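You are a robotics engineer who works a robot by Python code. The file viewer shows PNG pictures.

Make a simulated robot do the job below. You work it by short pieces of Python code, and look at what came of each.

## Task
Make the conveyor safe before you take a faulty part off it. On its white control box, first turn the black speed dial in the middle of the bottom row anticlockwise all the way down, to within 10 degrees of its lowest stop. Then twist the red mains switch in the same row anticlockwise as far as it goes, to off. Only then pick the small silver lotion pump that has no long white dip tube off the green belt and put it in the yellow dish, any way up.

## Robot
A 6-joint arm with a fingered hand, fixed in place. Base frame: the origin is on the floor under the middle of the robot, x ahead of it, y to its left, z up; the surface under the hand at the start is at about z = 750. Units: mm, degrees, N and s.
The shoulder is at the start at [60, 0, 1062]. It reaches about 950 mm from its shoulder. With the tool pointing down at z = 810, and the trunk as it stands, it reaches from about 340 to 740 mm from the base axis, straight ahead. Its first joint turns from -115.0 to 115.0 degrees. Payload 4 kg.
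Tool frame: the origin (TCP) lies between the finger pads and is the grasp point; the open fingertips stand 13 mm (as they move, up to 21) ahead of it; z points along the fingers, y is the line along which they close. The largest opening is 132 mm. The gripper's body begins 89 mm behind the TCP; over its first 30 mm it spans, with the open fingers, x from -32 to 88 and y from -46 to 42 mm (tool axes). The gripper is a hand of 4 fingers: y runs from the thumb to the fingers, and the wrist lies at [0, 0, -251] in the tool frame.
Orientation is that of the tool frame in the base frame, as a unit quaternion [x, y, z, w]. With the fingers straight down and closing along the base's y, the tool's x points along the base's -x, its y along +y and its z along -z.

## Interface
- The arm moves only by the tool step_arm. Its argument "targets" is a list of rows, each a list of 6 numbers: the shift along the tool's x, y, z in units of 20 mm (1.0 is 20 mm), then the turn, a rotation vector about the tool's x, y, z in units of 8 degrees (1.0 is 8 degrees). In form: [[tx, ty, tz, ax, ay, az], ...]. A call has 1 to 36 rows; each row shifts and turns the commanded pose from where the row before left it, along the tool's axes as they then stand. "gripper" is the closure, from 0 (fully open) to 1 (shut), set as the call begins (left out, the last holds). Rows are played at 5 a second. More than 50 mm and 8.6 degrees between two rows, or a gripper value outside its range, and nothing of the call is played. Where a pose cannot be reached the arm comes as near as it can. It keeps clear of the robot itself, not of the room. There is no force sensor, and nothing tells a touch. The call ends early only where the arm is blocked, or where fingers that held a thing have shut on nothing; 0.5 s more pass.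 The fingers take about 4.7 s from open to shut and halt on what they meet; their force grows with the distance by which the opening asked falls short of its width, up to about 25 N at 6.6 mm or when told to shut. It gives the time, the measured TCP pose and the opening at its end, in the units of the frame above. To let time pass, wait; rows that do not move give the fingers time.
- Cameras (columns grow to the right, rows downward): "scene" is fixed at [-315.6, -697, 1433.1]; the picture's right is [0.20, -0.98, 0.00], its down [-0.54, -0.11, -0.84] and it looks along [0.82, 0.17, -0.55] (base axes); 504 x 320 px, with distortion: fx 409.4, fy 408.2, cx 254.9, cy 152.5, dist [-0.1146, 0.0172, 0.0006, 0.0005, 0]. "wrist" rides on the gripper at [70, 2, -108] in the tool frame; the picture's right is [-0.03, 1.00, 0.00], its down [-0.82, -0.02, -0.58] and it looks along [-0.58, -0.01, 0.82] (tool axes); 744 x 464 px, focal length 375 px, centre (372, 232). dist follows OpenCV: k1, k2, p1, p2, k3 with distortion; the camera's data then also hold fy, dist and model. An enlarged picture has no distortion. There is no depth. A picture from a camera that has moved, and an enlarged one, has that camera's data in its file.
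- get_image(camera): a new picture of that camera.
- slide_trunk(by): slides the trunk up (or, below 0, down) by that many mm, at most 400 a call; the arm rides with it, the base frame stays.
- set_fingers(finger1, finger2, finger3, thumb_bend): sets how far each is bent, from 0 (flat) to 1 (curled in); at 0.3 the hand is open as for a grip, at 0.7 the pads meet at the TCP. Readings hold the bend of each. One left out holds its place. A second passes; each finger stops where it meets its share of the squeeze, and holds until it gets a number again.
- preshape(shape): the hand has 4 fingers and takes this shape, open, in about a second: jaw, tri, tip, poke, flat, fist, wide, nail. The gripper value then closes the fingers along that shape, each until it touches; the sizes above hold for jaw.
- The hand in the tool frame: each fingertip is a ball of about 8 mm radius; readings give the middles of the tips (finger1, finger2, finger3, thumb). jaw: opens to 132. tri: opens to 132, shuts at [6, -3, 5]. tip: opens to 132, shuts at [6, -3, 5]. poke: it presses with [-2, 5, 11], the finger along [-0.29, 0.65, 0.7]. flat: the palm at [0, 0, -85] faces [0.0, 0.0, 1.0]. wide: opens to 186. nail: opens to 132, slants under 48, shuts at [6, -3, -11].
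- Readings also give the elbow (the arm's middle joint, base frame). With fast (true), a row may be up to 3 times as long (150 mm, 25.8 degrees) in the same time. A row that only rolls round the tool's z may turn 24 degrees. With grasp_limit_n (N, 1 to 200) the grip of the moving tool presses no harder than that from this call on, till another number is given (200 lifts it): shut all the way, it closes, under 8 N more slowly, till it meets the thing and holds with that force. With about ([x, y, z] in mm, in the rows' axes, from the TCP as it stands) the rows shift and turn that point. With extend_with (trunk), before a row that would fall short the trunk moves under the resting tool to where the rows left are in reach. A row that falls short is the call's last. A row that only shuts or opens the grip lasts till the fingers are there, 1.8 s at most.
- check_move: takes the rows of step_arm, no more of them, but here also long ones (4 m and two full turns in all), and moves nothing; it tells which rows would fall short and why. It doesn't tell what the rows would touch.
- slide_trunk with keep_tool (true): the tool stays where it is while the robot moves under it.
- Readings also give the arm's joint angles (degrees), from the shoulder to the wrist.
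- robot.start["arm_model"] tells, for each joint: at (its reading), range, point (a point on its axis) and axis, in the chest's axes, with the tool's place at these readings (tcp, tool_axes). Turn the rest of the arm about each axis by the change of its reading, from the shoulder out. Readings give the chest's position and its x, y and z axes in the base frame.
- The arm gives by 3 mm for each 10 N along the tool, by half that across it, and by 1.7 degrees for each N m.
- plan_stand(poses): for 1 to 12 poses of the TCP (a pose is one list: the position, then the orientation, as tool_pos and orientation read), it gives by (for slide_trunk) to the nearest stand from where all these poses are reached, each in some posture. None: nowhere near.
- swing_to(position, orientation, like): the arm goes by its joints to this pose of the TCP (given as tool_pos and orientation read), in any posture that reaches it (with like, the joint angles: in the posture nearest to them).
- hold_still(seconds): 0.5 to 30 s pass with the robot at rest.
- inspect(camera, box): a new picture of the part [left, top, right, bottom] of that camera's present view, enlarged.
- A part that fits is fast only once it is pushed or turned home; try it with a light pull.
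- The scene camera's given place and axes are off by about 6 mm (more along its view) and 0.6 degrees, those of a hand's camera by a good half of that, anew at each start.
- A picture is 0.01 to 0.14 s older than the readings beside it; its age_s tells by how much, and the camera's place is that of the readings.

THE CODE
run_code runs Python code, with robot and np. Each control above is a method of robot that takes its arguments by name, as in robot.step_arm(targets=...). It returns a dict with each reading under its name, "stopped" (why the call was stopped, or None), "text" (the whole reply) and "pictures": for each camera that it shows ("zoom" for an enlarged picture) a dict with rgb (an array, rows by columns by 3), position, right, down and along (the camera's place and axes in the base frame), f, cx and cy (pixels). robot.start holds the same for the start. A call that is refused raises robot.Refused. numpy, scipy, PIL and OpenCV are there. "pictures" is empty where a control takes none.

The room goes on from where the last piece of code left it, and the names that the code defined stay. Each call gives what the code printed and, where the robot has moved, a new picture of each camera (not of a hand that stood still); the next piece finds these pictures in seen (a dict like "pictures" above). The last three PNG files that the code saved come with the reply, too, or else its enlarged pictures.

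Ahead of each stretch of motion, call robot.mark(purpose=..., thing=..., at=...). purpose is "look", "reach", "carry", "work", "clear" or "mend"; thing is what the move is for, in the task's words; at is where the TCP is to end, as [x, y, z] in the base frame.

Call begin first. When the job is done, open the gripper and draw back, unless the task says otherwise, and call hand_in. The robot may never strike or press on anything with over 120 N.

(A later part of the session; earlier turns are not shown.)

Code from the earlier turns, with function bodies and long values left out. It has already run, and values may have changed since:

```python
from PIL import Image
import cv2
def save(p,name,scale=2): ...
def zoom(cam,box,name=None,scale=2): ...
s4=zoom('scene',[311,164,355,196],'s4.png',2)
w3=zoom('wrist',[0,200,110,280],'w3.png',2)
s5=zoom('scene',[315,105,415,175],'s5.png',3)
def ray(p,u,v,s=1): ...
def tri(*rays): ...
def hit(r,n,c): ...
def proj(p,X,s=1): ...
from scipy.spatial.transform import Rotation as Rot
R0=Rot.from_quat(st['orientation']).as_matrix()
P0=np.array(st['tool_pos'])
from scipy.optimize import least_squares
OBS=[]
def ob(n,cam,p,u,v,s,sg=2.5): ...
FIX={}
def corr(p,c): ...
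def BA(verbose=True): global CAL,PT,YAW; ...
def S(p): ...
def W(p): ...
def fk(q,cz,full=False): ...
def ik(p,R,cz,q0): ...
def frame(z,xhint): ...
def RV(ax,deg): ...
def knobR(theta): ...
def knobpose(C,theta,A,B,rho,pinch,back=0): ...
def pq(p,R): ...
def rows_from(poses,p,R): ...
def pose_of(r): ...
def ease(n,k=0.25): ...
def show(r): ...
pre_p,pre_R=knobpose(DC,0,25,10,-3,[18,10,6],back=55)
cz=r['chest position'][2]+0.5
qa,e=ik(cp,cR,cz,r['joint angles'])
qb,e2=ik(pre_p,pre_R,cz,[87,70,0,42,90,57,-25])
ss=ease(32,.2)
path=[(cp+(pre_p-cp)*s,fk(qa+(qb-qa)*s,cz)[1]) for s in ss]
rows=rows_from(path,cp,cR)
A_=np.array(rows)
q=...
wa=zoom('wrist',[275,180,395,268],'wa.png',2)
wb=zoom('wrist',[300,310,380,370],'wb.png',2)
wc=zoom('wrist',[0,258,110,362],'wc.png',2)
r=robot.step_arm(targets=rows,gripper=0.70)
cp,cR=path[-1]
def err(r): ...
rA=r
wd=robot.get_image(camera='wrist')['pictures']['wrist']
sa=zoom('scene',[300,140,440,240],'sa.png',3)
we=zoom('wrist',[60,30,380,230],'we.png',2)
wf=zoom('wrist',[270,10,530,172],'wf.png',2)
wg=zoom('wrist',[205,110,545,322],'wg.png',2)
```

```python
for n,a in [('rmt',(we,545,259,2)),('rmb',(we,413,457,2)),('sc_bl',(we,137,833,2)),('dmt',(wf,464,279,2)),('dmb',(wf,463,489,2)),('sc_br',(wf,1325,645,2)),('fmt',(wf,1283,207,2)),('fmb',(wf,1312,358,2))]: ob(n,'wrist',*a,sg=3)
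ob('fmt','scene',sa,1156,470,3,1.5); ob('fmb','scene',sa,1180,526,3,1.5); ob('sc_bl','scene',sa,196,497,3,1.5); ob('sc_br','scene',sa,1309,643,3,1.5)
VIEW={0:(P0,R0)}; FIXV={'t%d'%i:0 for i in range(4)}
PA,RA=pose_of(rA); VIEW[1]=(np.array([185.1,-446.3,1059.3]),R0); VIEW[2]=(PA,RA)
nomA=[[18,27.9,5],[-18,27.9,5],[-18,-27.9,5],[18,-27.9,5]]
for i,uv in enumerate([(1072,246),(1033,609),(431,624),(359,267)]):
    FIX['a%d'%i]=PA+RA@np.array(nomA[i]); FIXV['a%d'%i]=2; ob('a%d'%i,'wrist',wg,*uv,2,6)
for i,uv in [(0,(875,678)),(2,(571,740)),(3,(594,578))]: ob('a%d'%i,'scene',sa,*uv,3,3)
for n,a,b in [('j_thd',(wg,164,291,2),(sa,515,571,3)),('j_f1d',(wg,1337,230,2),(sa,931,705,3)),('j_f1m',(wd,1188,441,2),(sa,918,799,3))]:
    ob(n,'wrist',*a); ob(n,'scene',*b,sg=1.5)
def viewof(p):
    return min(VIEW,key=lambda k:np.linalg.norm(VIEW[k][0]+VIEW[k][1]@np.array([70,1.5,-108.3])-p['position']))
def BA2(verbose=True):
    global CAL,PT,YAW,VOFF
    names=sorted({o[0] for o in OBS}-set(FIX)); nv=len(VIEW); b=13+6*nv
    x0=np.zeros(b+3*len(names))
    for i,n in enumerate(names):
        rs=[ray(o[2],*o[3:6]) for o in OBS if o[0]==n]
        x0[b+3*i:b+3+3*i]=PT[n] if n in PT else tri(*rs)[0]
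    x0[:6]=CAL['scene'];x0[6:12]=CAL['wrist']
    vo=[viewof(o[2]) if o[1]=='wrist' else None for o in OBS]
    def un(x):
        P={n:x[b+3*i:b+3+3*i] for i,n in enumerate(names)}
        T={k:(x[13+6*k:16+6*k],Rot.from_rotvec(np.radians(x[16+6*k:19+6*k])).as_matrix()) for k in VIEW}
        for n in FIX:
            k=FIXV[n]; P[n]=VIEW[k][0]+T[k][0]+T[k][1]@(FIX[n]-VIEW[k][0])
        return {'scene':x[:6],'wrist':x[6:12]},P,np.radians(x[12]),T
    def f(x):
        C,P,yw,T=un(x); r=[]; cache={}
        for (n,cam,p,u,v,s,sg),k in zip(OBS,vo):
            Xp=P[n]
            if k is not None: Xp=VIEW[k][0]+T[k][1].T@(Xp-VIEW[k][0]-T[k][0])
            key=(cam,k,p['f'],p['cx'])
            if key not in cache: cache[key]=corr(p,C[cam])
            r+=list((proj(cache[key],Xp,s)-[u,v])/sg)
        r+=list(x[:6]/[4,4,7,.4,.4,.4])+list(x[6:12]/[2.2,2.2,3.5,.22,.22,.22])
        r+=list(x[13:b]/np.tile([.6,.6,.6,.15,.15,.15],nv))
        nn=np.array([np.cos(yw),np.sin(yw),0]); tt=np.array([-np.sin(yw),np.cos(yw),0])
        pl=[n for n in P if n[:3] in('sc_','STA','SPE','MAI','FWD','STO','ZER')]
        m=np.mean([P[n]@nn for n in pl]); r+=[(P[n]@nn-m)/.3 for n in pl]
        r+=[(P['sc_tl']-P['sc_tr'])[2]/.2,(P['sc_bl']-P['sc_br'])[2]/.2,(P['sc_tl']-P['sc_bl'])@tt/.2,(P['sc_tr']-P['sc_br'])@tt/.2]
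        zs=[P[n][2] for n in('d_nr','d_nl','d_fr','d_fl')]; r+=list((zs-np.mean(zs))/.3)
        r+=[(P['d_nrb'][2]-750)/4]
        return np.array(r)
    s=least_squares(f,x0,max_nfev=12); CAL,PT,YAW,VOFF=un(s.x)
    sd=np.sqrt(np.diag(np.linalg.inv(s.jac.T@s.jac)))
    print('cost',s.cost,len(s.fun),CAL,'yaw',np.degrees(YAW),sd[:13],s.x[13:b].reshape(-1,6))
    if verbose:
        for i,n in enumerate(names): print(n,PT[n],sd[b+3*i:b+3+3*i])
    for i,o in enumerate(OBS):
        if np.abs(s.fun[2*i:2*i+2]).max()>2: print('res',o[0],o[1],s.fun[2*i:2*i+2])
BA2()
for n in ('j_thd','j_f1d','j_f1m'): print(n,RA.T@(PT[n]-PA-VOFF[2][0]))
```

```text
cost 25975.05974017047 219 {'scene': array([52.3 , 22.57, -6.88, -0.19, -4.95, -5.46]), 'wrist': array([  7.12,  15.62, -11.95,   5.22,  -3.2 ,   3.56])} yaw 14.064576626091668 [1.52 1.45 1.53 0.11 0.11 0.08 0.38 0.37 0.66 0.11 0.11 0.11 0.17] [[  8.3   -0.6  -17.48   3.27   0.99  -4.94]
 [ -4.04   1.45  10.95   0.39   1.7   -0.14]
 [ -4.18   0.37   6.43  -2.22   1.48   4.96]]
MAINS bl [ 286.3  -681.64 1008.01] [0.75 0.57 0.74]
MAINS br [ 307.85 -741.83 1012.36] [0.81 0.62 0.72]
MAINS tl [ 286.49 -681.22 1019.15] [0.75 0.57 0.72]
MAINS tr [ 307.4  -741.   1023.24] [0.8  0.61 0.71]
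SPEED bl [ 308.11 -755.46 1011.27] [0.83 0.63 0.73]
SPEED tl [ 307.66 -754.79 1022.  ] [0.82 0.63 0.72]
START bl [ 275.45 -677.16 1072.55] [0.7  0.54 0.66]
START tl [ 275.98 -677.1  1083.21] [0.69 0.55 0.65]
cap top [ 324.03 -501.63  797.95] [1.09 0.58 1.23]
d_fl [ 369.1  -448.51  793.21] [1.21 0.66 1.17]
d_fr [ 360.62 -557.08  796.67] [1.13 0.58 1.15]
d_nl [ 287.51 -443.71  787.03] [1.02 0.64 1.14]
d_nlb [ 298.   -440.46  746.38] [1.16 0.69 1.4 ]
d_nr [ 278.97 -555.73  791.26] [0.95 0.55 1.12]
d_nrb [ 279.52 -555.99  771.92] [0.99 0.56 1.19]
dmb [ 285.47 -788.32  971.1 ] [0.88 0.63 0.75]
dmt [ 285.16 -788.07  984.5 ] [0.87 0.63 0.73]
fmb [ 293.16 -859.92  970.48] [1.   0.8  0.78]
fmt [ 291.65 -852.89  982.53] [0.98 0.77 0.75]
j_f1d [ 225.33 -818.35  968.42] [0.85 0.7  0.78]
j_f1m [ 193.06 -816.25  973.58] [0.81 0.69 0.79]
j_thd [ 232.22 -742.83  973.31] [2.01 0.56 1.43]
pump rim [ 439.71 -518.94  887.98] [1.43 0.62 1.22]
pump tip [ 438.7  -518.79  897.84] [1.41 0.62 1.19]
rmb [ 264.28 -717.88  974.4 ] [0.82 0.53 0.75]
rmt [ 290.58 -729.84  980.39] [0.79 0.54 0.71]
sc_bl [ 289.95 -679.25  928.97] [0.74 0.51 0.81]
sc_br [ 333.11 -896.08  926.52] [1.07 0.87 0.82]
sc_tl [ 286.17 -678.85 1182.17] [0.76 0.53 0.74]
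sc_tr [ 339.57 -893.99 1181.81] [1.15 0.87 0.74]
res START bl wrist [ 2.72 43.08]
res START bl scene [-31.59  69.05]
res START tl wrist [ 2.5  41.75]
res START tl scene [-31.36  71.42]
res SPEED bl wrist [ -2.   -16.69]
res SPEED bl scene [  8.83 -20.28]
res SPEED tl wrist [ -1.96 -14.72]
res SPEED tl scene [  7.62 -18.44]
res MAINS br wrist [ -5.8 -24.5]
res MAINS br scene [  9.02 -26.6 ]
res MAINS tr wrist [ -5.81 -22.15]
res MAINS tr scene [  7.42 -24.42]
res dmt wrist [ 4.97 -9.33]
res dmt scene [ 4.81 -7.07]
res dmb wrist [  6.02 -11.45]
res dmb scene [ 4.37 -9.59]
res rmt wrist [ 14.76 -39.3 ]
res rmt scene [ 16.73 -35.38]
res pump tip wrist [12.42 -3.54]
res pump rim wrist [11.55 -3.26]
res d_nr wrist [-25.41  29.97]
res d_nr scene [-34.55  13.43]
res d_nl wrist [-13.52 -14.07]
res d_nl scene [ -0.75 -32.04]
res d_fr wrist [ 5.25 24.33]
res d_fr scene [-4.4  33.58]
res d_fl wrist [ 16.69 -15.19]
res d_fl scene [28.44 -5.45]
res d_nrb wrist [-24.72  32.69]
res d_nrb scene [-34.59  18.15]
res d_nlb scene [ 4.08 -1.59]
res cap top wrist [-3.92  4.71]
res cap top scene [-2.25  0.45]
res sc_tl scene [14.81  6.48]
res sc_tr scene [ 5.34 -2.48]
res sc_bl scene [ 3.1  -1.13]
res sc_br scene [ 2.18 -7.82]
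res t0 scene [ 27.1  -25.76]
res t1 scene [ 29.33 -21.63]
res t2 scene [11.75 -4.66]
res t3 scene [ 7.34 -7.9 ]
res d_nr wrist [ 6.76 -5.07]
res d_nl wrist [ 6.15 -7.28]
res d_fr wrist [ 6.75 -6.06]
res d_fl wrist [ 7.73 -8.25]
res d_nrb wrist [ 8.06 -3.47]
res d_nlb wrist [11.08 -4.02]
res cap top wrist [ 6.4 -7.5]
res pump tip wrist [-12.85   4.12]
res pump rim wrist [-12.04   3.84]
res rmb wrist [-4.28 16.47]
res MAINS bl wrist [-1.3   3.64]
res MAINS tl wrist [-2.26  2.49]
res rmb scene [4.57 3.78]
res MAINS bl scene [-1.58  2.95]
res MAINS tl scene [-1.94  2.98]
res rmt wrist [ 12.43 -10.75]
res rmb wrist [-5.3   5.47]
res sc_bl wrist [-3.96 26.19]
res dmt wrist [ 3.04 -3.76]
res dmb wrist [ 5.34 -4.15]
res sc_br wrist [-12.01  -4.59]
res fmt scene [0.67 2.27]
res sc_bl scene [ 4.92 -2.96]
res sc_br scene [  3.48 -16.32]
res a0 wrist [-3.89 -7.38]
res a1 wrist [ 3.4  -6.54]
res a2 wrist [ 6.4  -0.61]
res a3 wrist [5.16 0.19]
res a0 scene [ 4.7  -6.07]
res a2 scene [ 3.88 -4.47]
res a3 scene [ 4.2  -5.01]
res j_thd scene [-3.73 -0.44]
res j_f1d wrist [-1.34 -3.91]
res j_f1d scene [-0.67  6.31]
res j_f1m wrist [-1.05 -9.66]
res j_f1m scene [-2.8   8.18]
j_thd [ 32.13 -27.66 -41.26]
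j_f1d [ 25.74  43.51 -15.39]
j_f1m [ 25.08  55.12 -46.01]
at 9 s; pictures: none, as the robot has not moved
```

```python
for o in OBS:
    if abs(o[2]['cy']+249.4)<.01: o[2]['cx']+=1e-6
OBS[:]=[o for o in OBS if o[0]!='j_thd']
keys={}
for o in OBS: keys.setdefault((o[1],tuple(o[2]['position']),o[2]['f'],o[2]['cx']),set()).add(o[2]['cy'])
print([v for v in keys.values() if len(v)>1])
BA(False)
BA2()
for n in ('j_f1d','j_f1m'): print(n,RA.T@(PT[n]-PA-VOFF[2][0]))
```

```text
[]
cost 42.44566531225778 197 {'scene': array([-2.04, -3.5 ,  5.43, -0.89,  0.11, -0.25]), 'wrist': array([ 2.03,  0.04, -6.72,  0.04, -0.44,  0.44])} yaw -0.027203585190635735 [1.07 0.99 0.81 0.07 0.08 0.06 0.3  0.29 0.67 0.07 0.05 0.07 0.16]
res MAINS tl wrist [0.35 2.2 ]
cost 15.451202160906195 215 {'scene': array([-0.46, -1.53,  6.03, -0.74, -0.01, -0.24]), 'wrist': array([ 2.02, -0.38, -6.64, -0.04, -0.38,  0.32])} yaw -0.008922276672105572 [1.41 1.29 1.41 0.1  0.11 0.08 0.37 0.34 0.7  0.11 0.11 0.11 0.19] [[-0.65 -0.22  0.12  0.07  0.   -0.12]
 [ 0.3  -0.11  0.19 -0.1  -0.06 -0.08]
 [ 0.3   0.31 -0.29  0.04 -0.05  0.04]]
MAINS bl [ 330.05 -689.28  992.3 ] [0.86 0.61 0.81]
MAINS br [ 330.13 -751.72  992.21] [0.89 0.65 0.8 ]
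MAINS tl [ 330.09 -689.24 1004.14] [0.86 0.6  0.79]
MAINS tr [ 330.14 -751.46 1004.14] [0.88 0.65 0.78]
SPEED bl [ 330.06 -765.64  992.33] [0.9  0.67 0.8 ]
SPEED tl [ 330.08 -765.48 1004.14] [0.9  0.67 0.78]
START bl [ 330.02 -692.24 1080.8 ] [0.83 0.59 0.7 ]
START tl [ 330.14 -692.15 1092.66] [0.83 0.59 0.69]
cap top [ 392.53 -499.8   771.67] [1.38 0.65 1.52]
d_fl [ 442.57 -439.97  766.35] [1.48 0.75 1.38]
d_fr [ 442.6  -559.74  766.33] [1.42 0.67 1.37]
d_nl [ 343.08 -439.77  766.37] [1.19 0.69 1.36]
d_nlb [ 343.6  -439.94  748.03] [1.29 0.7  1.56]
d_nr [ 343.06 -559.58  766.39] [1.14 0.59 1.34]
d_nrb [ 343.27 -559.69  748.53] [1.18 0.6  1.4 ]
dmb [ 304.   -796.75  954.97] [0.95 0.69 0.85]
dmt [ 304.2  -796.75  969.34] [0.94 0.68 0.81]
fmb [ 303.69 -871.83  954.97] [1.03 0.87 0.86]
fmt [ 303.89 -864.78  967.4 ] [1.02 0.85 0.83]
j_f1d [ 234.12 -819.23  961.41] [0.85 0.73 0.84]
j_f1m [ 201.52 -813.61  968.04] [0.8  0.71 0.83]
pump rim [ 612.89 -514.89  795.56] [2.81 0.88 2.16]
pump tip [ 611.92 -514.87  807.32] [2.77 0.88 2.1 ]
rmb [ 303.88 -721.79  954.5 ] [0.94 0.56 0.85]
rmt [ 304.18 -734.73  967.38] [0.85 0.57 0.78]
sc_bl [ 330.07 -683.14  908.75] [0.85 0.54 0.9 ]
sc_br [ 329.99 -910.21  908.78] [1.06 0.93 0.91]
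sc_tl [ 330.09 -683.15 1178.1 ] [0.88 0.56 0.74]
sc_tr [ 330.08 -910.17 1178.1 ] [1.15 0.93 0.74]
j_f1d [ 26.22  42.48 -11.14]
j_f1m [ 26.95  51.13 -43.74]
at 9 s; pictures: none, as the robot has not moved
```

```python
N=np.array([1.,0,0])
def Wv(p):
    q=corr(p,CAL['wrist']); k=viewof(p)
    if np.linalg.norm(VIEW[k][0]+VIEW[k][1]@np.array([70,1.5,-108.3])-p['position'])<2:
        t,Rr=VOFF[k]; q['position']=VIEW[k][0]+t+Rr@(q['position']-VIEW[k][0])
        for a in('right','down','along'): q[a]=Rr@q[a]
    return q
KN={'dial':dict(c=(-796.8,954.0),L=17.6,T=4.5,top=304.6,disc=323.5,r=16,th=0),
    'mains':dict(c=(-721.2,953.9),L=22,T=4.5,top=304.6,disc=323.5,r=20,th=45),
    'fwd':dict(c=(-872.3,954.1),L=17.6,T=4.5,top=304.6,disc=323.5,r=16,th=-30)}
def overlay(p,q,name,s=2,extra=()):
    im=cv2.resize(np.clip((p['rgb']/255.)**0.7*255,0,255).astype(np.uint8),None,fx=s,fy=s,interpolation=cv2.INTER_CUBIC)
    def line(a,b,c=(0,255,0)): cv2.line(im,tuple(int(v) for v in proj(q,a,s)),tuple(int(v) for v in proj(q,b,s)),c,1,cv2.LINE_AA)
    for k in KN.values():
        K=knobR(k['th']); c=np.array([0,*k['c']])
        cs=[(k['L'],k['T']),(k['L'],-k['T']),(-k['L'],-k['T']),(-k['L'],k['T'])]
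        for i in range(4):
            for d in (k['top'],k['disc']): line(c+K@[*cs[i],d],c+K@[*cs[(i+1)%4],d])
            line(c+K@[*cs[i],k['top']],c+K@[*cs[i],k['disc']])
        for d in (k['disc'],330.8):
            P=[c+K@[k['r']*np.cos(a),k['r']*np.sin(a),d] for a in np.linspace(0,2*np.pi,49)]
            for a,b in zip(P,P[1:]): line(a,b,(0,200,255))
    for X_ in extra: cv2.circle(im,tuple(int(v) for v in proj(q,X_,s)),5,(255,0,255),2)
    Image.fromarray(im).save(name)
overlay(we,Wv(we),'o1.png'); overlay(wf,Wv(wf),'o2.png'); overlay(w3,Wv(w3),'o3.png')
```

```text
at 9 s; pictures: o1.png, o2.png, o3.png
```

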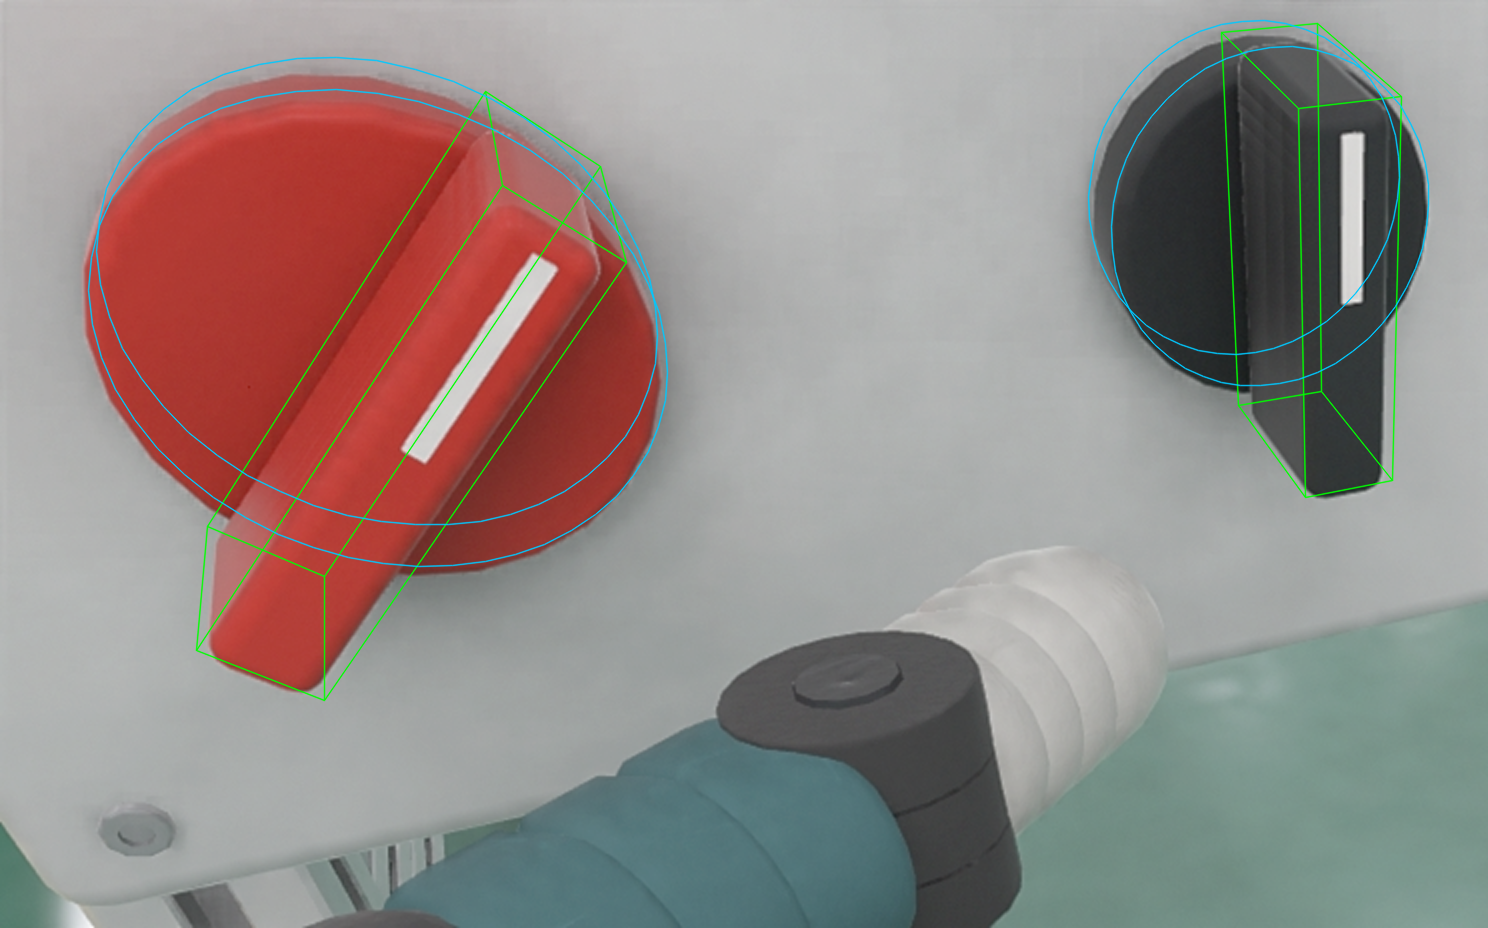

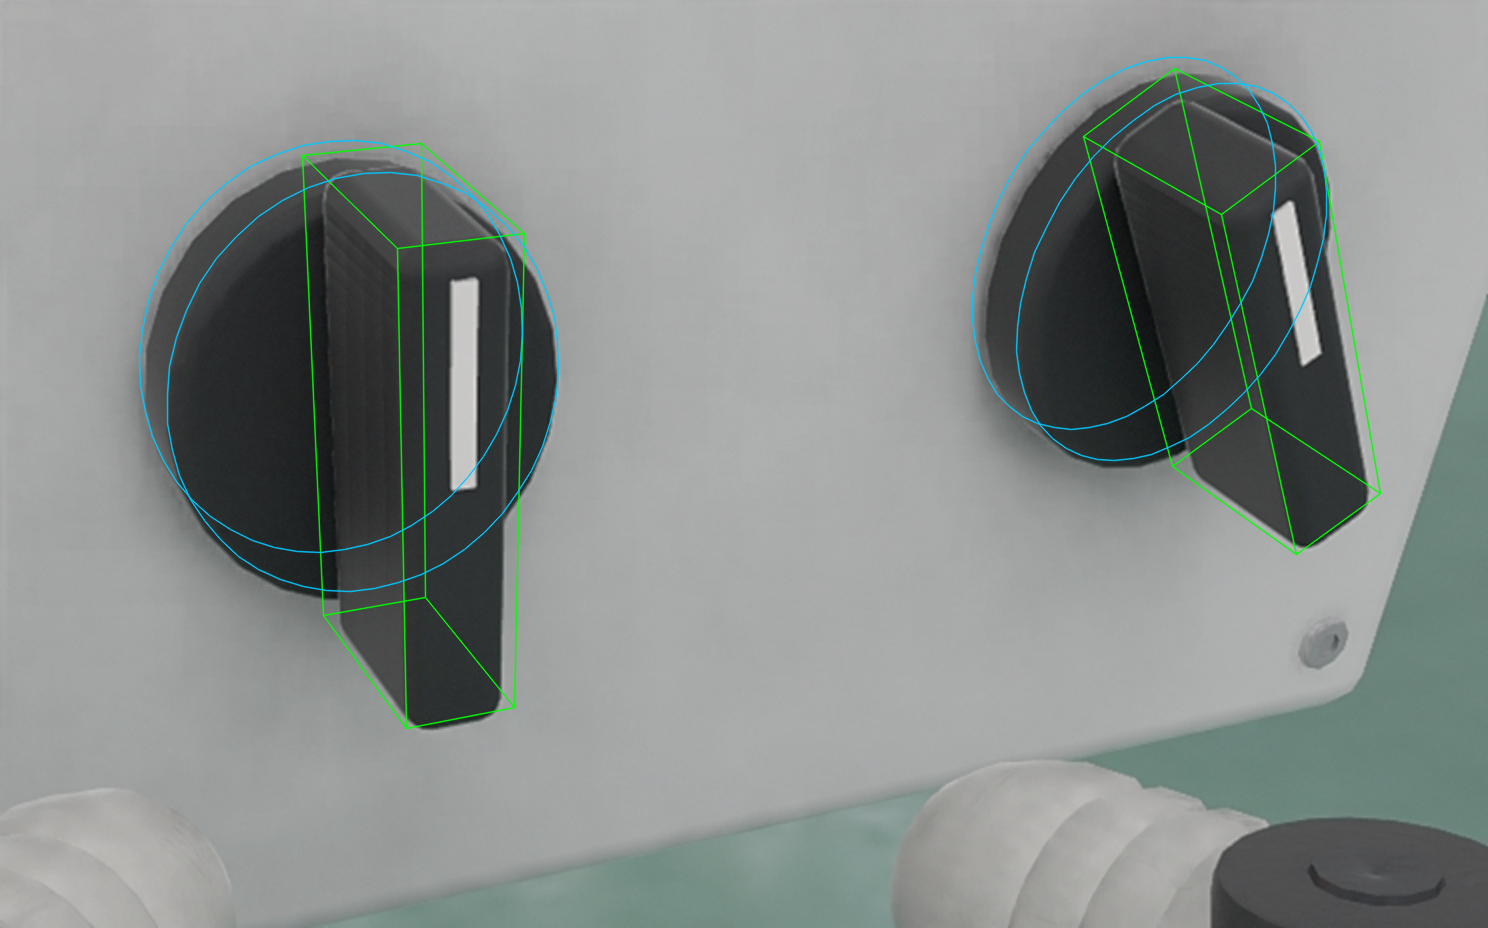

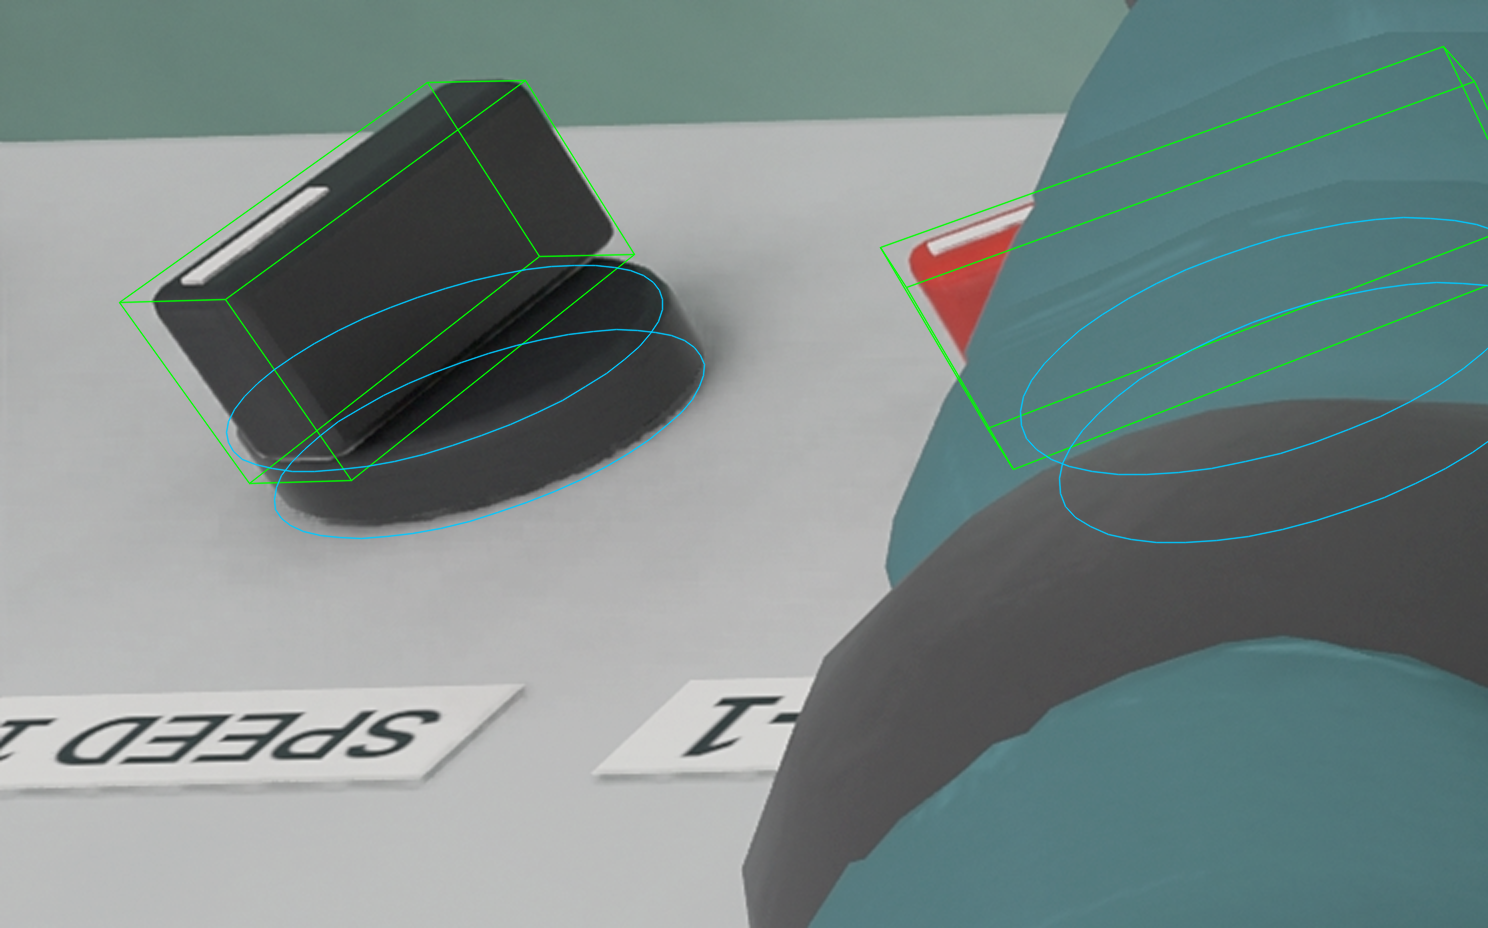

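```python
for k,c in (('dial',(-796.8,953.4)),('mains',(-721.0,953.4)),('fwd',(-872.6,953.4))): KN[k].update(c=c,T=4.0,top=304.5,disc=323.3)
from scipy.optimize import brentq,fsolve
def finger_chain(y):
    L=[50,33.5,22]
    def ch(v):
        a=np.cumsum([v[0],-v[1],-0.7*v[1]]); P=[np.array([30.,-89])]
        for l,t in zip(L,a): P.append(P[-1]+l*np.array([np.sin(t),np.cos(t)]))
        return np.array(P)
    return ch(fsolve(lambda v:ch(v)[-1]-[y,5],[.4,.7]))
def hand_pts(y):
    C=finger_chain(y); out=[]
    for nm,x,sg in (('f1',18,1),('f2',-18,1),('f3',-18,-1),('th',18,-1)):
        for j,(ra,rb) in enumerate(((13,13),(13,11),(11,8.2))):
            for t in np.linspace(0,1,7):
                c=C[j]*(1-t)+C[j+1]*t; out.append((nm,np.array([x,sg*c[0],c[1]]),ra+(rb-ra)*t))
    return out
def sd_knob(k,P):
    v=knobR(k['th']).T@(P-np.array([0,*k['c']]))
    d=np.abs([v[0],v[1],v[2]-(k['top']+k['disc'])/2])-[k['L'],k['T'],(k['disc']-k['top'])/2]
    d1=np.linalg.norm(np.maximum(d,0))+min(d.max(),0)
    e=np.array([np.hypot(v[0],v[1])-k['r'],k['disc']-v[2]]); d2=np.linalg.norm(np.maximum(e,0))+min(e.max(),0)
    return d1,d2
def clear(p,R,y):
    H=[(n,p+R@c,r_) for n,c,r_ in hand_pts(y)]; o={}
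    for kn,k in KN.items():
        for j,part in enumerate(('blade','disc')):
            d,n=min((sd_knob(k,P)[j]-r_,n) for n,P,r_ in H)
            if d<15: o[kn+' '+part]=(round(float(d),1),n)
    o['panel']=round(float(min(330.8-P[0]-r_ for n,P,r_ in H)),1); return o
SH=np.array([59,-0.5,961])
def pinchpose(C,psi,inc,reach,pin=(18,0,5)):
    ps,i=np.radians([psi,inc]); y=np.array([-np.sin(i),-np.cos(i)*np.cos(ps),np.cos(i)*np.sin(ps)])
    z0=N-y*(N@y); z0/=np.linalg.norm(z0); Rb=np.array([np.cross(y,z0),y,z0]).T
    def g(B):
        R=Rb@RV([0,1,0],-B); return C-R@np.array(pin,float),R
    Bs=np.arange(0,50,.1); d=np.array([np.linalg.norm(g(B)[0]-251*g(B)[1][:,2]-SH) for B in Bs])
    j=np.argmax(d<=reach) if (d<=reach).any() else d.argmin()
    return (*g(Bs[j]),Bs[j],d[j])
DC=np.array([309.5,-796.8,953.4]); q=rA['joint angles']
for psi,inc in ((25,20),(30,18),(30,17),(33,16),(35,15),(40,13),(50,8),(60,3),(70,0),(80,0),(90,0),(100,0)):
    p,R,B,d=pinchpose(DC,psi,inc,684); q,e=ik(p,R,cz,q)
    print(psi,inc,'B',round(B,1),round(d,1),p,'wrist',p-251*R[:,2],q.round(0),clear(p,R,14.5))
p,R,B,d=pinchpose(DC,32,17,684)
for y in (28,22,18,15): print(y,clear(p,R,y),[p+R@[18,s*y,5] for s in(1,-1)])
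```

```text
25 20 B 26.0 684.0 [ 297.86 -798.87  938.93] wrist [  85.87 -682.44 1006.05] [ 88.  72.   0.  32.  81.  57. -32.] {'dial blade': (0.1, 'th'), 'dial disc': (0.6, 'th'), 'mains blade': (8.9, 'th'), 'panel': 8.1}
30 18 B 27.7 683.9 [ 297.33 -800.18  939.63] wrist [  85.98 -682.37 1006.34] [ 88.  72.   0.  32.  81.  57. -37.] {'dial blade': (-0.3, 'th'), 'dial disc': (1.1, 'th'), 'mains blade': (12.0, 'th'), 'panel': 8.6}
30 17 B 30.6 684.0 [ 296.62 -799.86  940.22] wrist [  90.02 -681.28 1019.29] [ 88.  71.   0.  32.  77.  55. -34.] {'dial blade': (-0.2, 'f1'), 'dial disc': (1.4, 'th'), 'mains blade': (10.8, 'th'), 'panel': 8.9}
33 16 B 30.3 683.9 [ 296.62 -800.79  940.47] wrist [  88.3  -681.72 1014.14] [ 88.  72.   0.  32.  78.  56. -38.] {'dial blade': (-0.5, 'f1'), 'dial disc': (1.6, 'th'), 'mains blade': (13.3, 'th'), 'panel': 9.1}
35 15 B 30.9 683.9 [ 296.43 -801.32  940.84] wrist [  88.39 -681.72 1014.46] [ 88.  72.   0.  32.  78.  56. -41.] {'dial blade': (-0.7, 'f1'), 'dial disc': (1.8, 'th'), 'mains blade': (14.7, 'th'), 'panel': 9.3}
40 13 B 31.2 684.0 [ 296.25 -802.69  941.62] wrist [  87.05 -682.11 1010.18] [ 88.  72.   0.  32.  80.  56. -47.] {'dial blade': (-1.4, 'th'), 'dial disc': (2.3, 'th'), 'panel': 9.8}
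50 8 B 32.8 683.8 [ 295.68 -805.07  943.93] wrist [  86.75 -682.03 1008.83] [ 88.  72.   0.  32.  81.  55. -59.] {'dial blade': (-3.0, 'f1'), 'dial disc': (3.6, 'th'), 'panel': 11.1}
60 3 B 33.3 683.8 [ 295.46 -807.08  946.61] wrist [  85.96 -682.25 1006.01] [ 88.  72.   0.  32.  83.  55. -71.] {'dial blade': (-5.5, 'f1'), 'dial disc': (4.8, 'th'), 'panel': 12.3}
70 0 B 32.2 683.7 [ 295.68 -808.61  949.1 ] wrist [  83.28 -682.92  994.85] [ 88.  73.   0.  32.  88.  56. -84.] {'dial blade': (-8.0, 'f1'), 'dial disc': (5.6, 'f1'), 'panel': 13.1}
80 0 B 30.6 683.7 [ 296.03 -809.55  951.15] wrist [  79.99 -683.72  973.34] [ 88.  75.   0.  32.  95.  58. -99.] {'dial blade': (-9.7, 'f1'), 'dial disc': (5.6, 'f1'), 'panel': 13.1}
90 0 B 30.1 683.8 [ 296.15 -809.87  953.4 ] wrist [  78.99 -683.99  953.4 ] [  88.   77.    0.   32.  101.   60. -112.] {'dial blade': (-11.3, 'f1'), 'dial disc': (5.6, 'f1'), 'panel': 13.1}
100 0 B 30.7 683.7 [ 296.01 -809.53  955.64] wrist [  80.19 -683.33  933.39] [  88.   78.    0.   32.  108.   62. -125.] {'dial blade': (-9.7, 'f1'), 'dial disc': (5.6, 'f1'), 'panel': 13.1}
28 {'dial blade': (10.5, 'th'), 'dial disc': (4.0, 'th'), 'mains blade': (10.6, 'th'), 'mains disc': (12.1, 'th'), 'panel': 4.9} [array([ 301.31, -819.51,  967.59]), array([ 317.69, -774.09,  939.21])]
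22 {'dial blade': (5.6, 'th'), 'dial disc': (0.7, 'th'), 'mains blade': (11.6, 'th'), 'mains disc': (14.7, 'th'), 'panel': 6.7} [array([ 303.07, -814.64,  964.55]), array([ 315.93, -778.96,  942.25])]
18 {'dial blade': (2.4, 'th'), 'dial disc': (0.4, 'th'), 'mains blade': (12.4, 'th'), 'panel': 7.8} [array([ 304.24, -811.4 ,  962.52]), array([ 314.76, -782.2 ,  944.28])]
15 {'dial blade': (-0.0, 'f1'), 'dial disc': (1.2, 'th'), 'mains blade': (13.0, 'th'), 'panel': 8.7} [array([ 305.11, -808.96,  961.  ]), array([ 313.89, -784.64,  945.8 ])]
at 9 s; pictures: none, as the robot has not moved
```

```python
from scipy.spatial.transform import Slerp
PIN=np.array([18.,0,5])
def slerp(Ra,Rb,s): return Ra@Rot.from_rotvec(Rot.from_matrix(Ra.T@Rb).as_rotvec()*s).as_matrix()
def sm(s): s=np.clip(s,0,1); return s*s*(3-2*s)
def play(path,**kw):
    global cp,cR,r
    rows=rows_from(path,cp,cR)
    r=robot.step_arm(targets=rows,**kw); cp,cR=path[-1]; show(r); err(r); return r
cp=PA+VOFF[2][0]; cR=VOFF[2][1]@RA
DC=np.array([309.0,-796.8,953.4])
tp,tR,B,d=pinchpose(DC,32,16,684)
c0=cp+cR@PIN; path=[]
for s in ease(14,.3):
    R=slerp(cR,tR,min(1,s/0.85)); c=c0+(DC-c0)*np.array([s,min(1,s/.7),min(1,s/.7)]); path.append((c-R@PIN,R))
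for p,R in path[5:]: print(p,clear(p,R,22))
robot.mark(purpose='reach',thing='black speed dial',at=[float(v) for v in tp])
play(path,gripper=0.79)
wh=zoom('wrist',[220,60,520,260],'wh.png',2)
sb=zoom('scene',[335,160,415,215],'sb.png',3)
overlay(wh,W(wh),'wh.png',extra=[pose_of(r)[0]+pose_of(r)[1]@np.array(t) for t in r['fingertips']])
print([pose_of(r)[0]+pose_of(r)[1]@np.array(t) for t in r['fingertips']])
```

```text
[ 271.72 -793.47  935.33] {'panel': 32.5}
[ 275.62 -795.53  936.71] {'dial blade': (12.4, 'th'), 'panel': 28.3}
[ 279.55 -797.57  938.15] {'dial blade': (9.1, 'th'), 'panel': 24.1}
[ 283.5  -799.53  939.6 ] {'dial blade': (6.5, 'th'), 'dial disc': (13.1, 'th'), 'panel': 20.0}
[ 287.48 -800.14  940.27] {'dial blade': (5.9, 'th'), 'dial disc': (9.2, 'th'), 'panel': 16.0}
[ 291.03 -800.39  940.57] {'dial blade': (5.7, 'th'), 'dial disc': (5.9, 'th'), 'mains blade': (14.3, 'th'), 'panel': 12.4}
[ 293.74 -800.39  940.57] {'dial blade': (5.7, 'th'), 'dial disc': (3.4, 'th'), 'mains blade': (12.6, 'th'), 'panel': 9.7}
[ 295.36 -800.39  940.57] {'dial blade': (5.7, 'th'), 'dial disc': (2.0, 'th'), 'mains blade': (11.3, 'th'), 'panel': 8.1}
[ 295.9  -800.39  940.57] {'dial blade': (5.7, 'th'), 'dial disc': (1.5, 'th'), 'mains blade': (10.9, 'th'), 'mains disc': (15.0, 'th'), 'panel': 7.5}
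{'stopped': None, 't': 11.6, 'tool_pos': [294.8, -799.9, 941.8], 'orientation': [0.811, 0.014, 0.5, 0.302], 'gripper_width': 27.5, 'bend': [0.62, 0.62, 0.62, 0.61], 'fingertips': [[18.0, 22.1, 4.6], [-17.4, 22.0, 4.4], [-17.5, -21.9, 4.3], [17.6, -22.5, 4.5]], 'joint angles': [87.6, 70.7, 0.0, 32.8, 76.8, 55.2, -36.0], 'chest position': [-0.9, -0.4, 960.8]}
pos err [-1.1   0.49  1.23] rot err(base) [ 0.32 -0.1  -0.21]
[array([ 301.38, -814.3 ,  965.95]), array([ 283.57, -825.63,  937.52]), array([ 295.71, -789.74,  915.34]), array([ 313.57, -777.94,  943.16])]
at 12 s; pictures: scene, wrist, sb.png, wh.png
```

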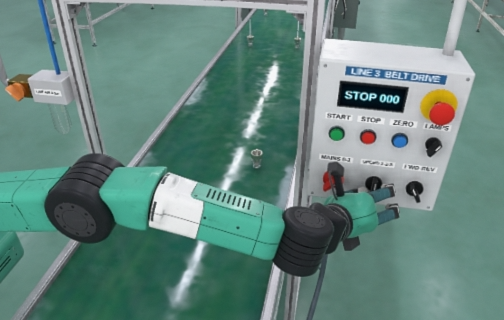

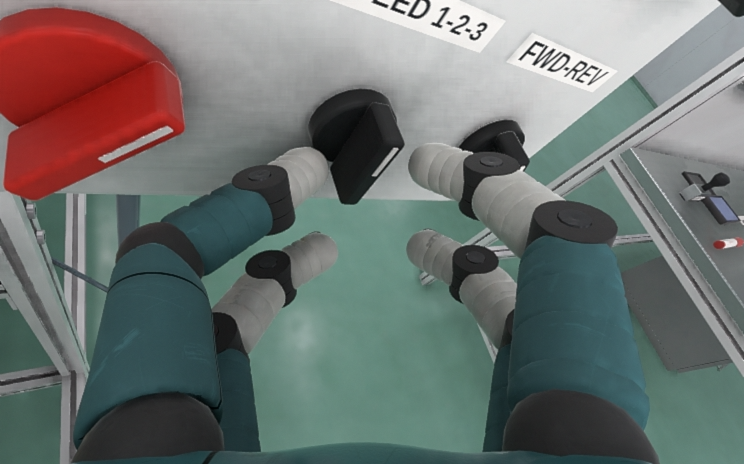

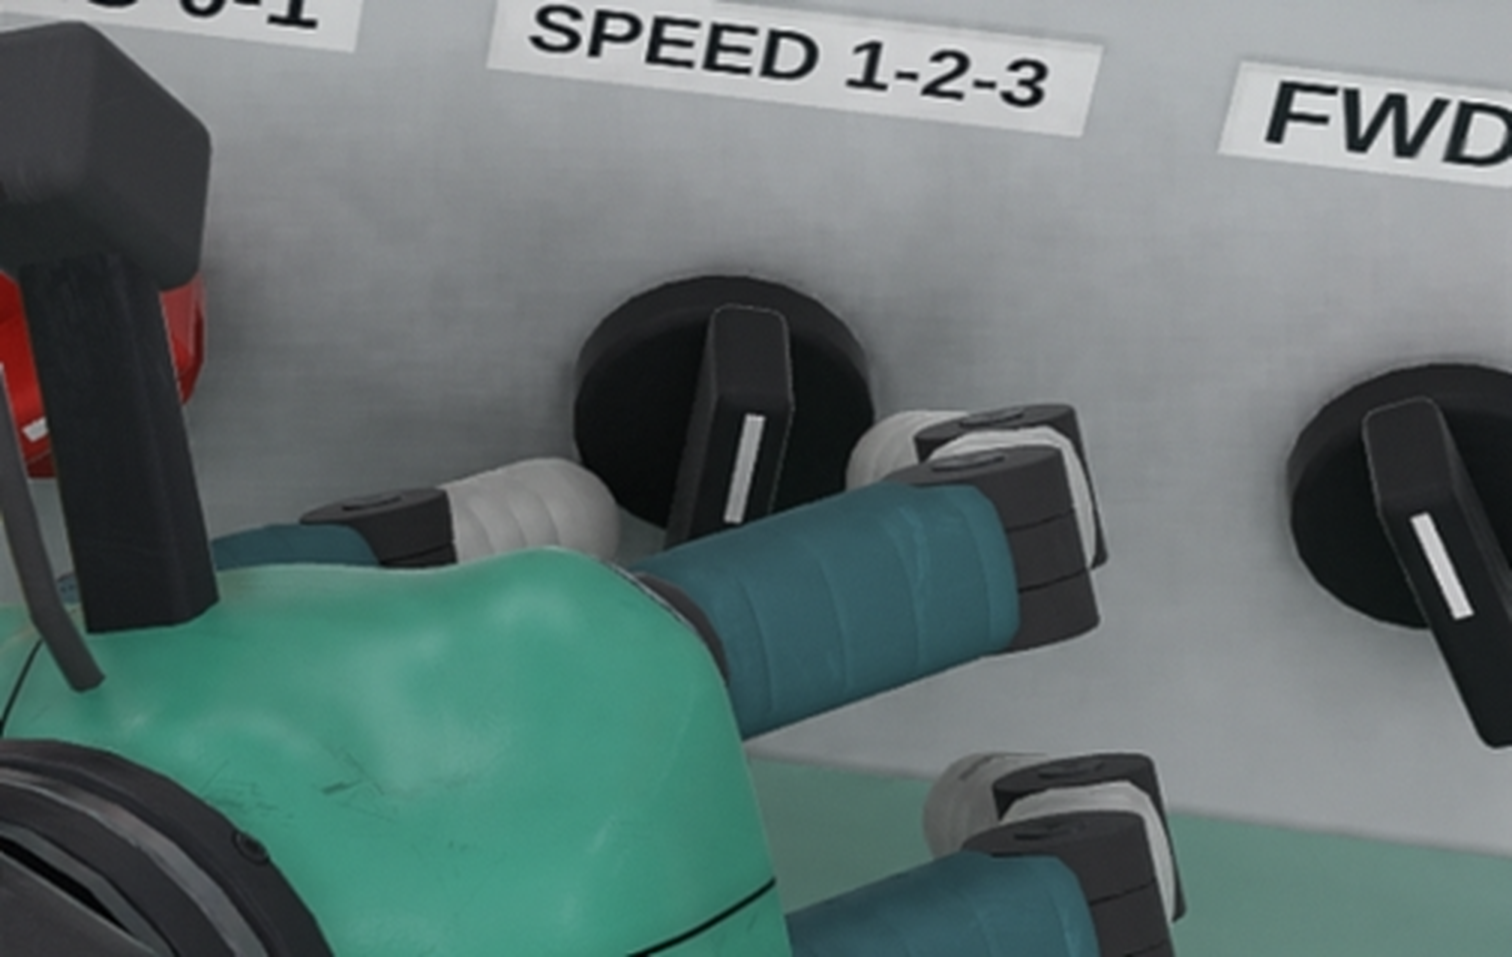

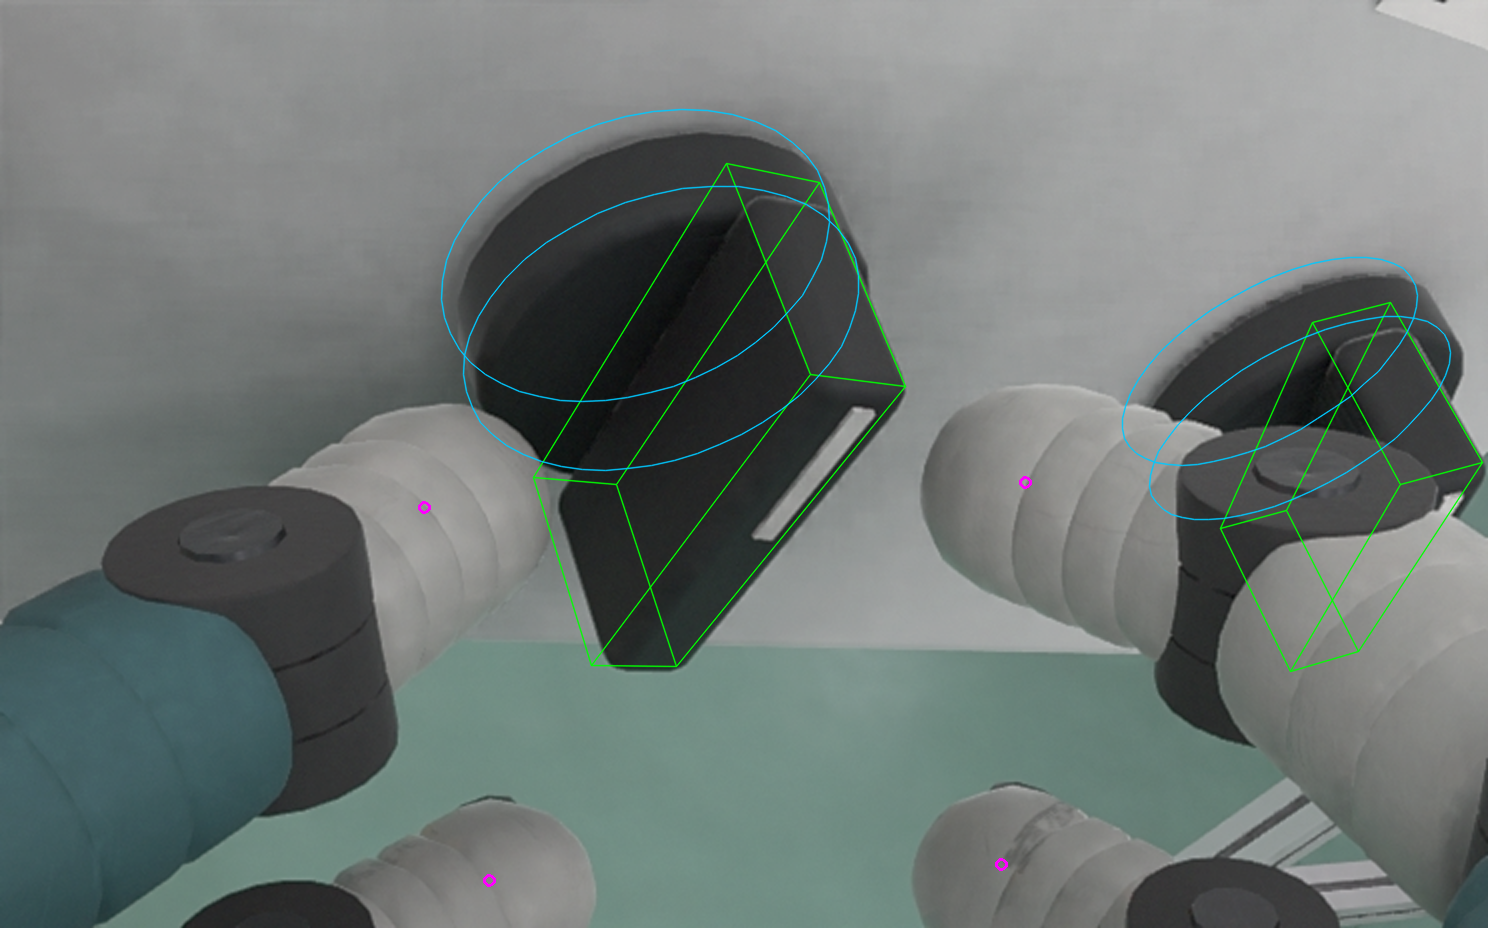

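```python
rB=r; PB,RB=pose_of(rB); VIEW[3]=(PB,RB)
wi=seen['wrist']
ob('dmt','wrist',wh,865,409,2,3); ob('dmb','wrist',wh,762,539,2,3)
ob('rmt','wrist',wi,170.5,129.5,1,1.2); ob('rmb','wrist',wi,101.5,160.5,1,1.2)
nomB=[[18,21.9,5],[-18,21.9,5],[-18,-21.9,5],[18,-21.9,5]]
for i,uv in enumerate([(1032,492),(1008,877),(501,892),(440,514)]):
    FIX['b%d'%i]=PB+RB@np.array(nomB[i]); FIXV['b%d'%i]=3; ob('b%d'%i,'wrist',wh,*uv,2,6)
ob('b0','scene',sb,921,484,3,4); ob('b3','scene',sb,547,531,3,4); ob('b1','scene',sb,994,822,3,5)
BA2(False)
print(PT['dmt'],PT['dmb'],PT['rmb'],PT['pump rim'],PT['cap top'],PT['sc_bl'])
tpB=PB+VOFF[3][0]; tRB=VOFF[3][1]@RB
print('pinch centre',tpB+tRB@PIN,'vs',DC+PT['dmb']-np.array([304,-796.75,954.97]))
```

```text
cost 27.673178665409104 243 {'scene': array([ 0.35, -1.45,  6.58, -0.72, -0.08, -0.29]), 'wrist': array([ 1.72, -0.89, -7.43, -0.06, -0.37,  0.29])} yaw 0.04521558784407134 [1.35 1.27 1.22 0.1  0.1  0.08 0.31 0.3  0.46 0.1  0.1  0.1  0.18] [[-0.66 -0.3   0.1   0.05  0.01 -0.1 ]
 [ 0.32 -0.17  0.3  -0.13 -0.07 -0.06]
 [ 0.09  0.28 -0.12  0.03 -0.06  0.01]
 [ 0.19  0.19 -0.29  0.01  0.03 -0.05]]
[ 303.11 -796.14  970.7 ] [ 302.91 -796.13  956.38] [ 303.02 -721.5   955.78] [ 610.34 -514.82  797.72] [ 391.01 -500.02  773.51] [ 328.95 -682.99  910.25]
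pinch centre [ 308.09 -796.26  954.37] vs [ 307.91 -796.18  954.81]
at 12 s; pictures: none, as the robot has not moved
```

```python
for k,c in (('dial',(-796.2,954.8)),('mains',(-720.7,954.7)),('fwd',(-871.9,954.8))): KN[k].update(c=c,T=4.0,top=303.4,disc=322.2)
DC=np.array([308.1,-796.2,954.8]); cp,cR=tpB,tRB
robot.mark(purpose='work',thing='black speed dial',at=[float(v) for v in pinchpose(DC,62,2,684)[0]])
play([(cp,cR)],gripper=1.0)
def mark_angle(p,q,k,thr=None):
    # rectify the blade's top plane and fit the white mark
    g=np.arange(-24,24,.1); U,V=np.meshgrid(g,g)
    Xw=np.stack([np.full_like(U,k['top']-.4),k['c'][0]-U,k['c'][1]-V],-1)-q['position']
    z=Xw@q['along']; mx=(q['cx']+q['f']*(Xw@q['right'])/z-.5).astype(np.float32); my=(q['cy']+q['f']*(Xw@q['down'])/z-.5).astype(np.float32)
    im=cv2.remap(p['rgb'].astype(np.uint8),mx,my,cv2.INTER_LINEAR); m=(im.min(2)>(thr or 120)).astype(np.uint8)
    n,lab,stt,cen=cv2.connectedComponentsWithStats(m); out=[]
    for i in range(1,n):
        P=np.c_[U[lab==i],-V[lab==i]]
        if len(P)<600 or len(P)>9000: continue
        c=P.mean(0); w,v=np.linalg.eigh(np.cov(P.T)); d=v[:,1]*np.sign(v[:,1]@c)
        if np.linalg.norm(c)<14 and w[1]>6*w[0]: out.append((round(float(np.degrees(np.arctan2(d[0],d[1]))),1),c.round(1),(np.sqrt(12*w)).round(1)))
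    return out
def look(kn,box=[220,60,520,260],sbox=None):
    w=zoom('wrist',box,'lw.png',2); print('wrist',kn,mark_angle(w,W(w),KN[kn]))
    s=zoom('scene',sbox or [310,155,440,220],'ls.png',3)
    for k in KN: print('scene',k,mark_angle(s,S(s),KN[k]))
    return w,s
w_,s_=look('dial')
```

```text
{'stopped': None, 't': 13.2, 'tool_pos': [295.2, -801.0, 941.7], 'orientation': [0.812, 0.017, 0.5, 0.302], 'gripper_width': 9.9, 'bend': [0.69, 0.72, 0.72, 0.64], 'fingertips': [[17.7, 9.4, 5.1], [-18.4, 4.4, 4.7], [-18.3, -4.8, 4.2], [17.4, -17.4, 4.9]], 'joint angles': [87.6, 70.9, 0.0, 32.5, 76.6, 55.4, -36.1], 'chest position': [-0.9, -0.9, 960.8]}
pos err [ 0.21 -1.29  0.19] rot err(base) [-0.15  0.13  0.33]
wrist dial []
scene dial [(-1.2, array([-0.6, 12.3]), array([1.3, 7.3]))]
scene mains []
scene fwd [(-29.9, array([-4.2,  7.6]), array([ 1.9, 14.6]))]
at 13 s; pictures: scene, wrist, lw.png, ls.png
```

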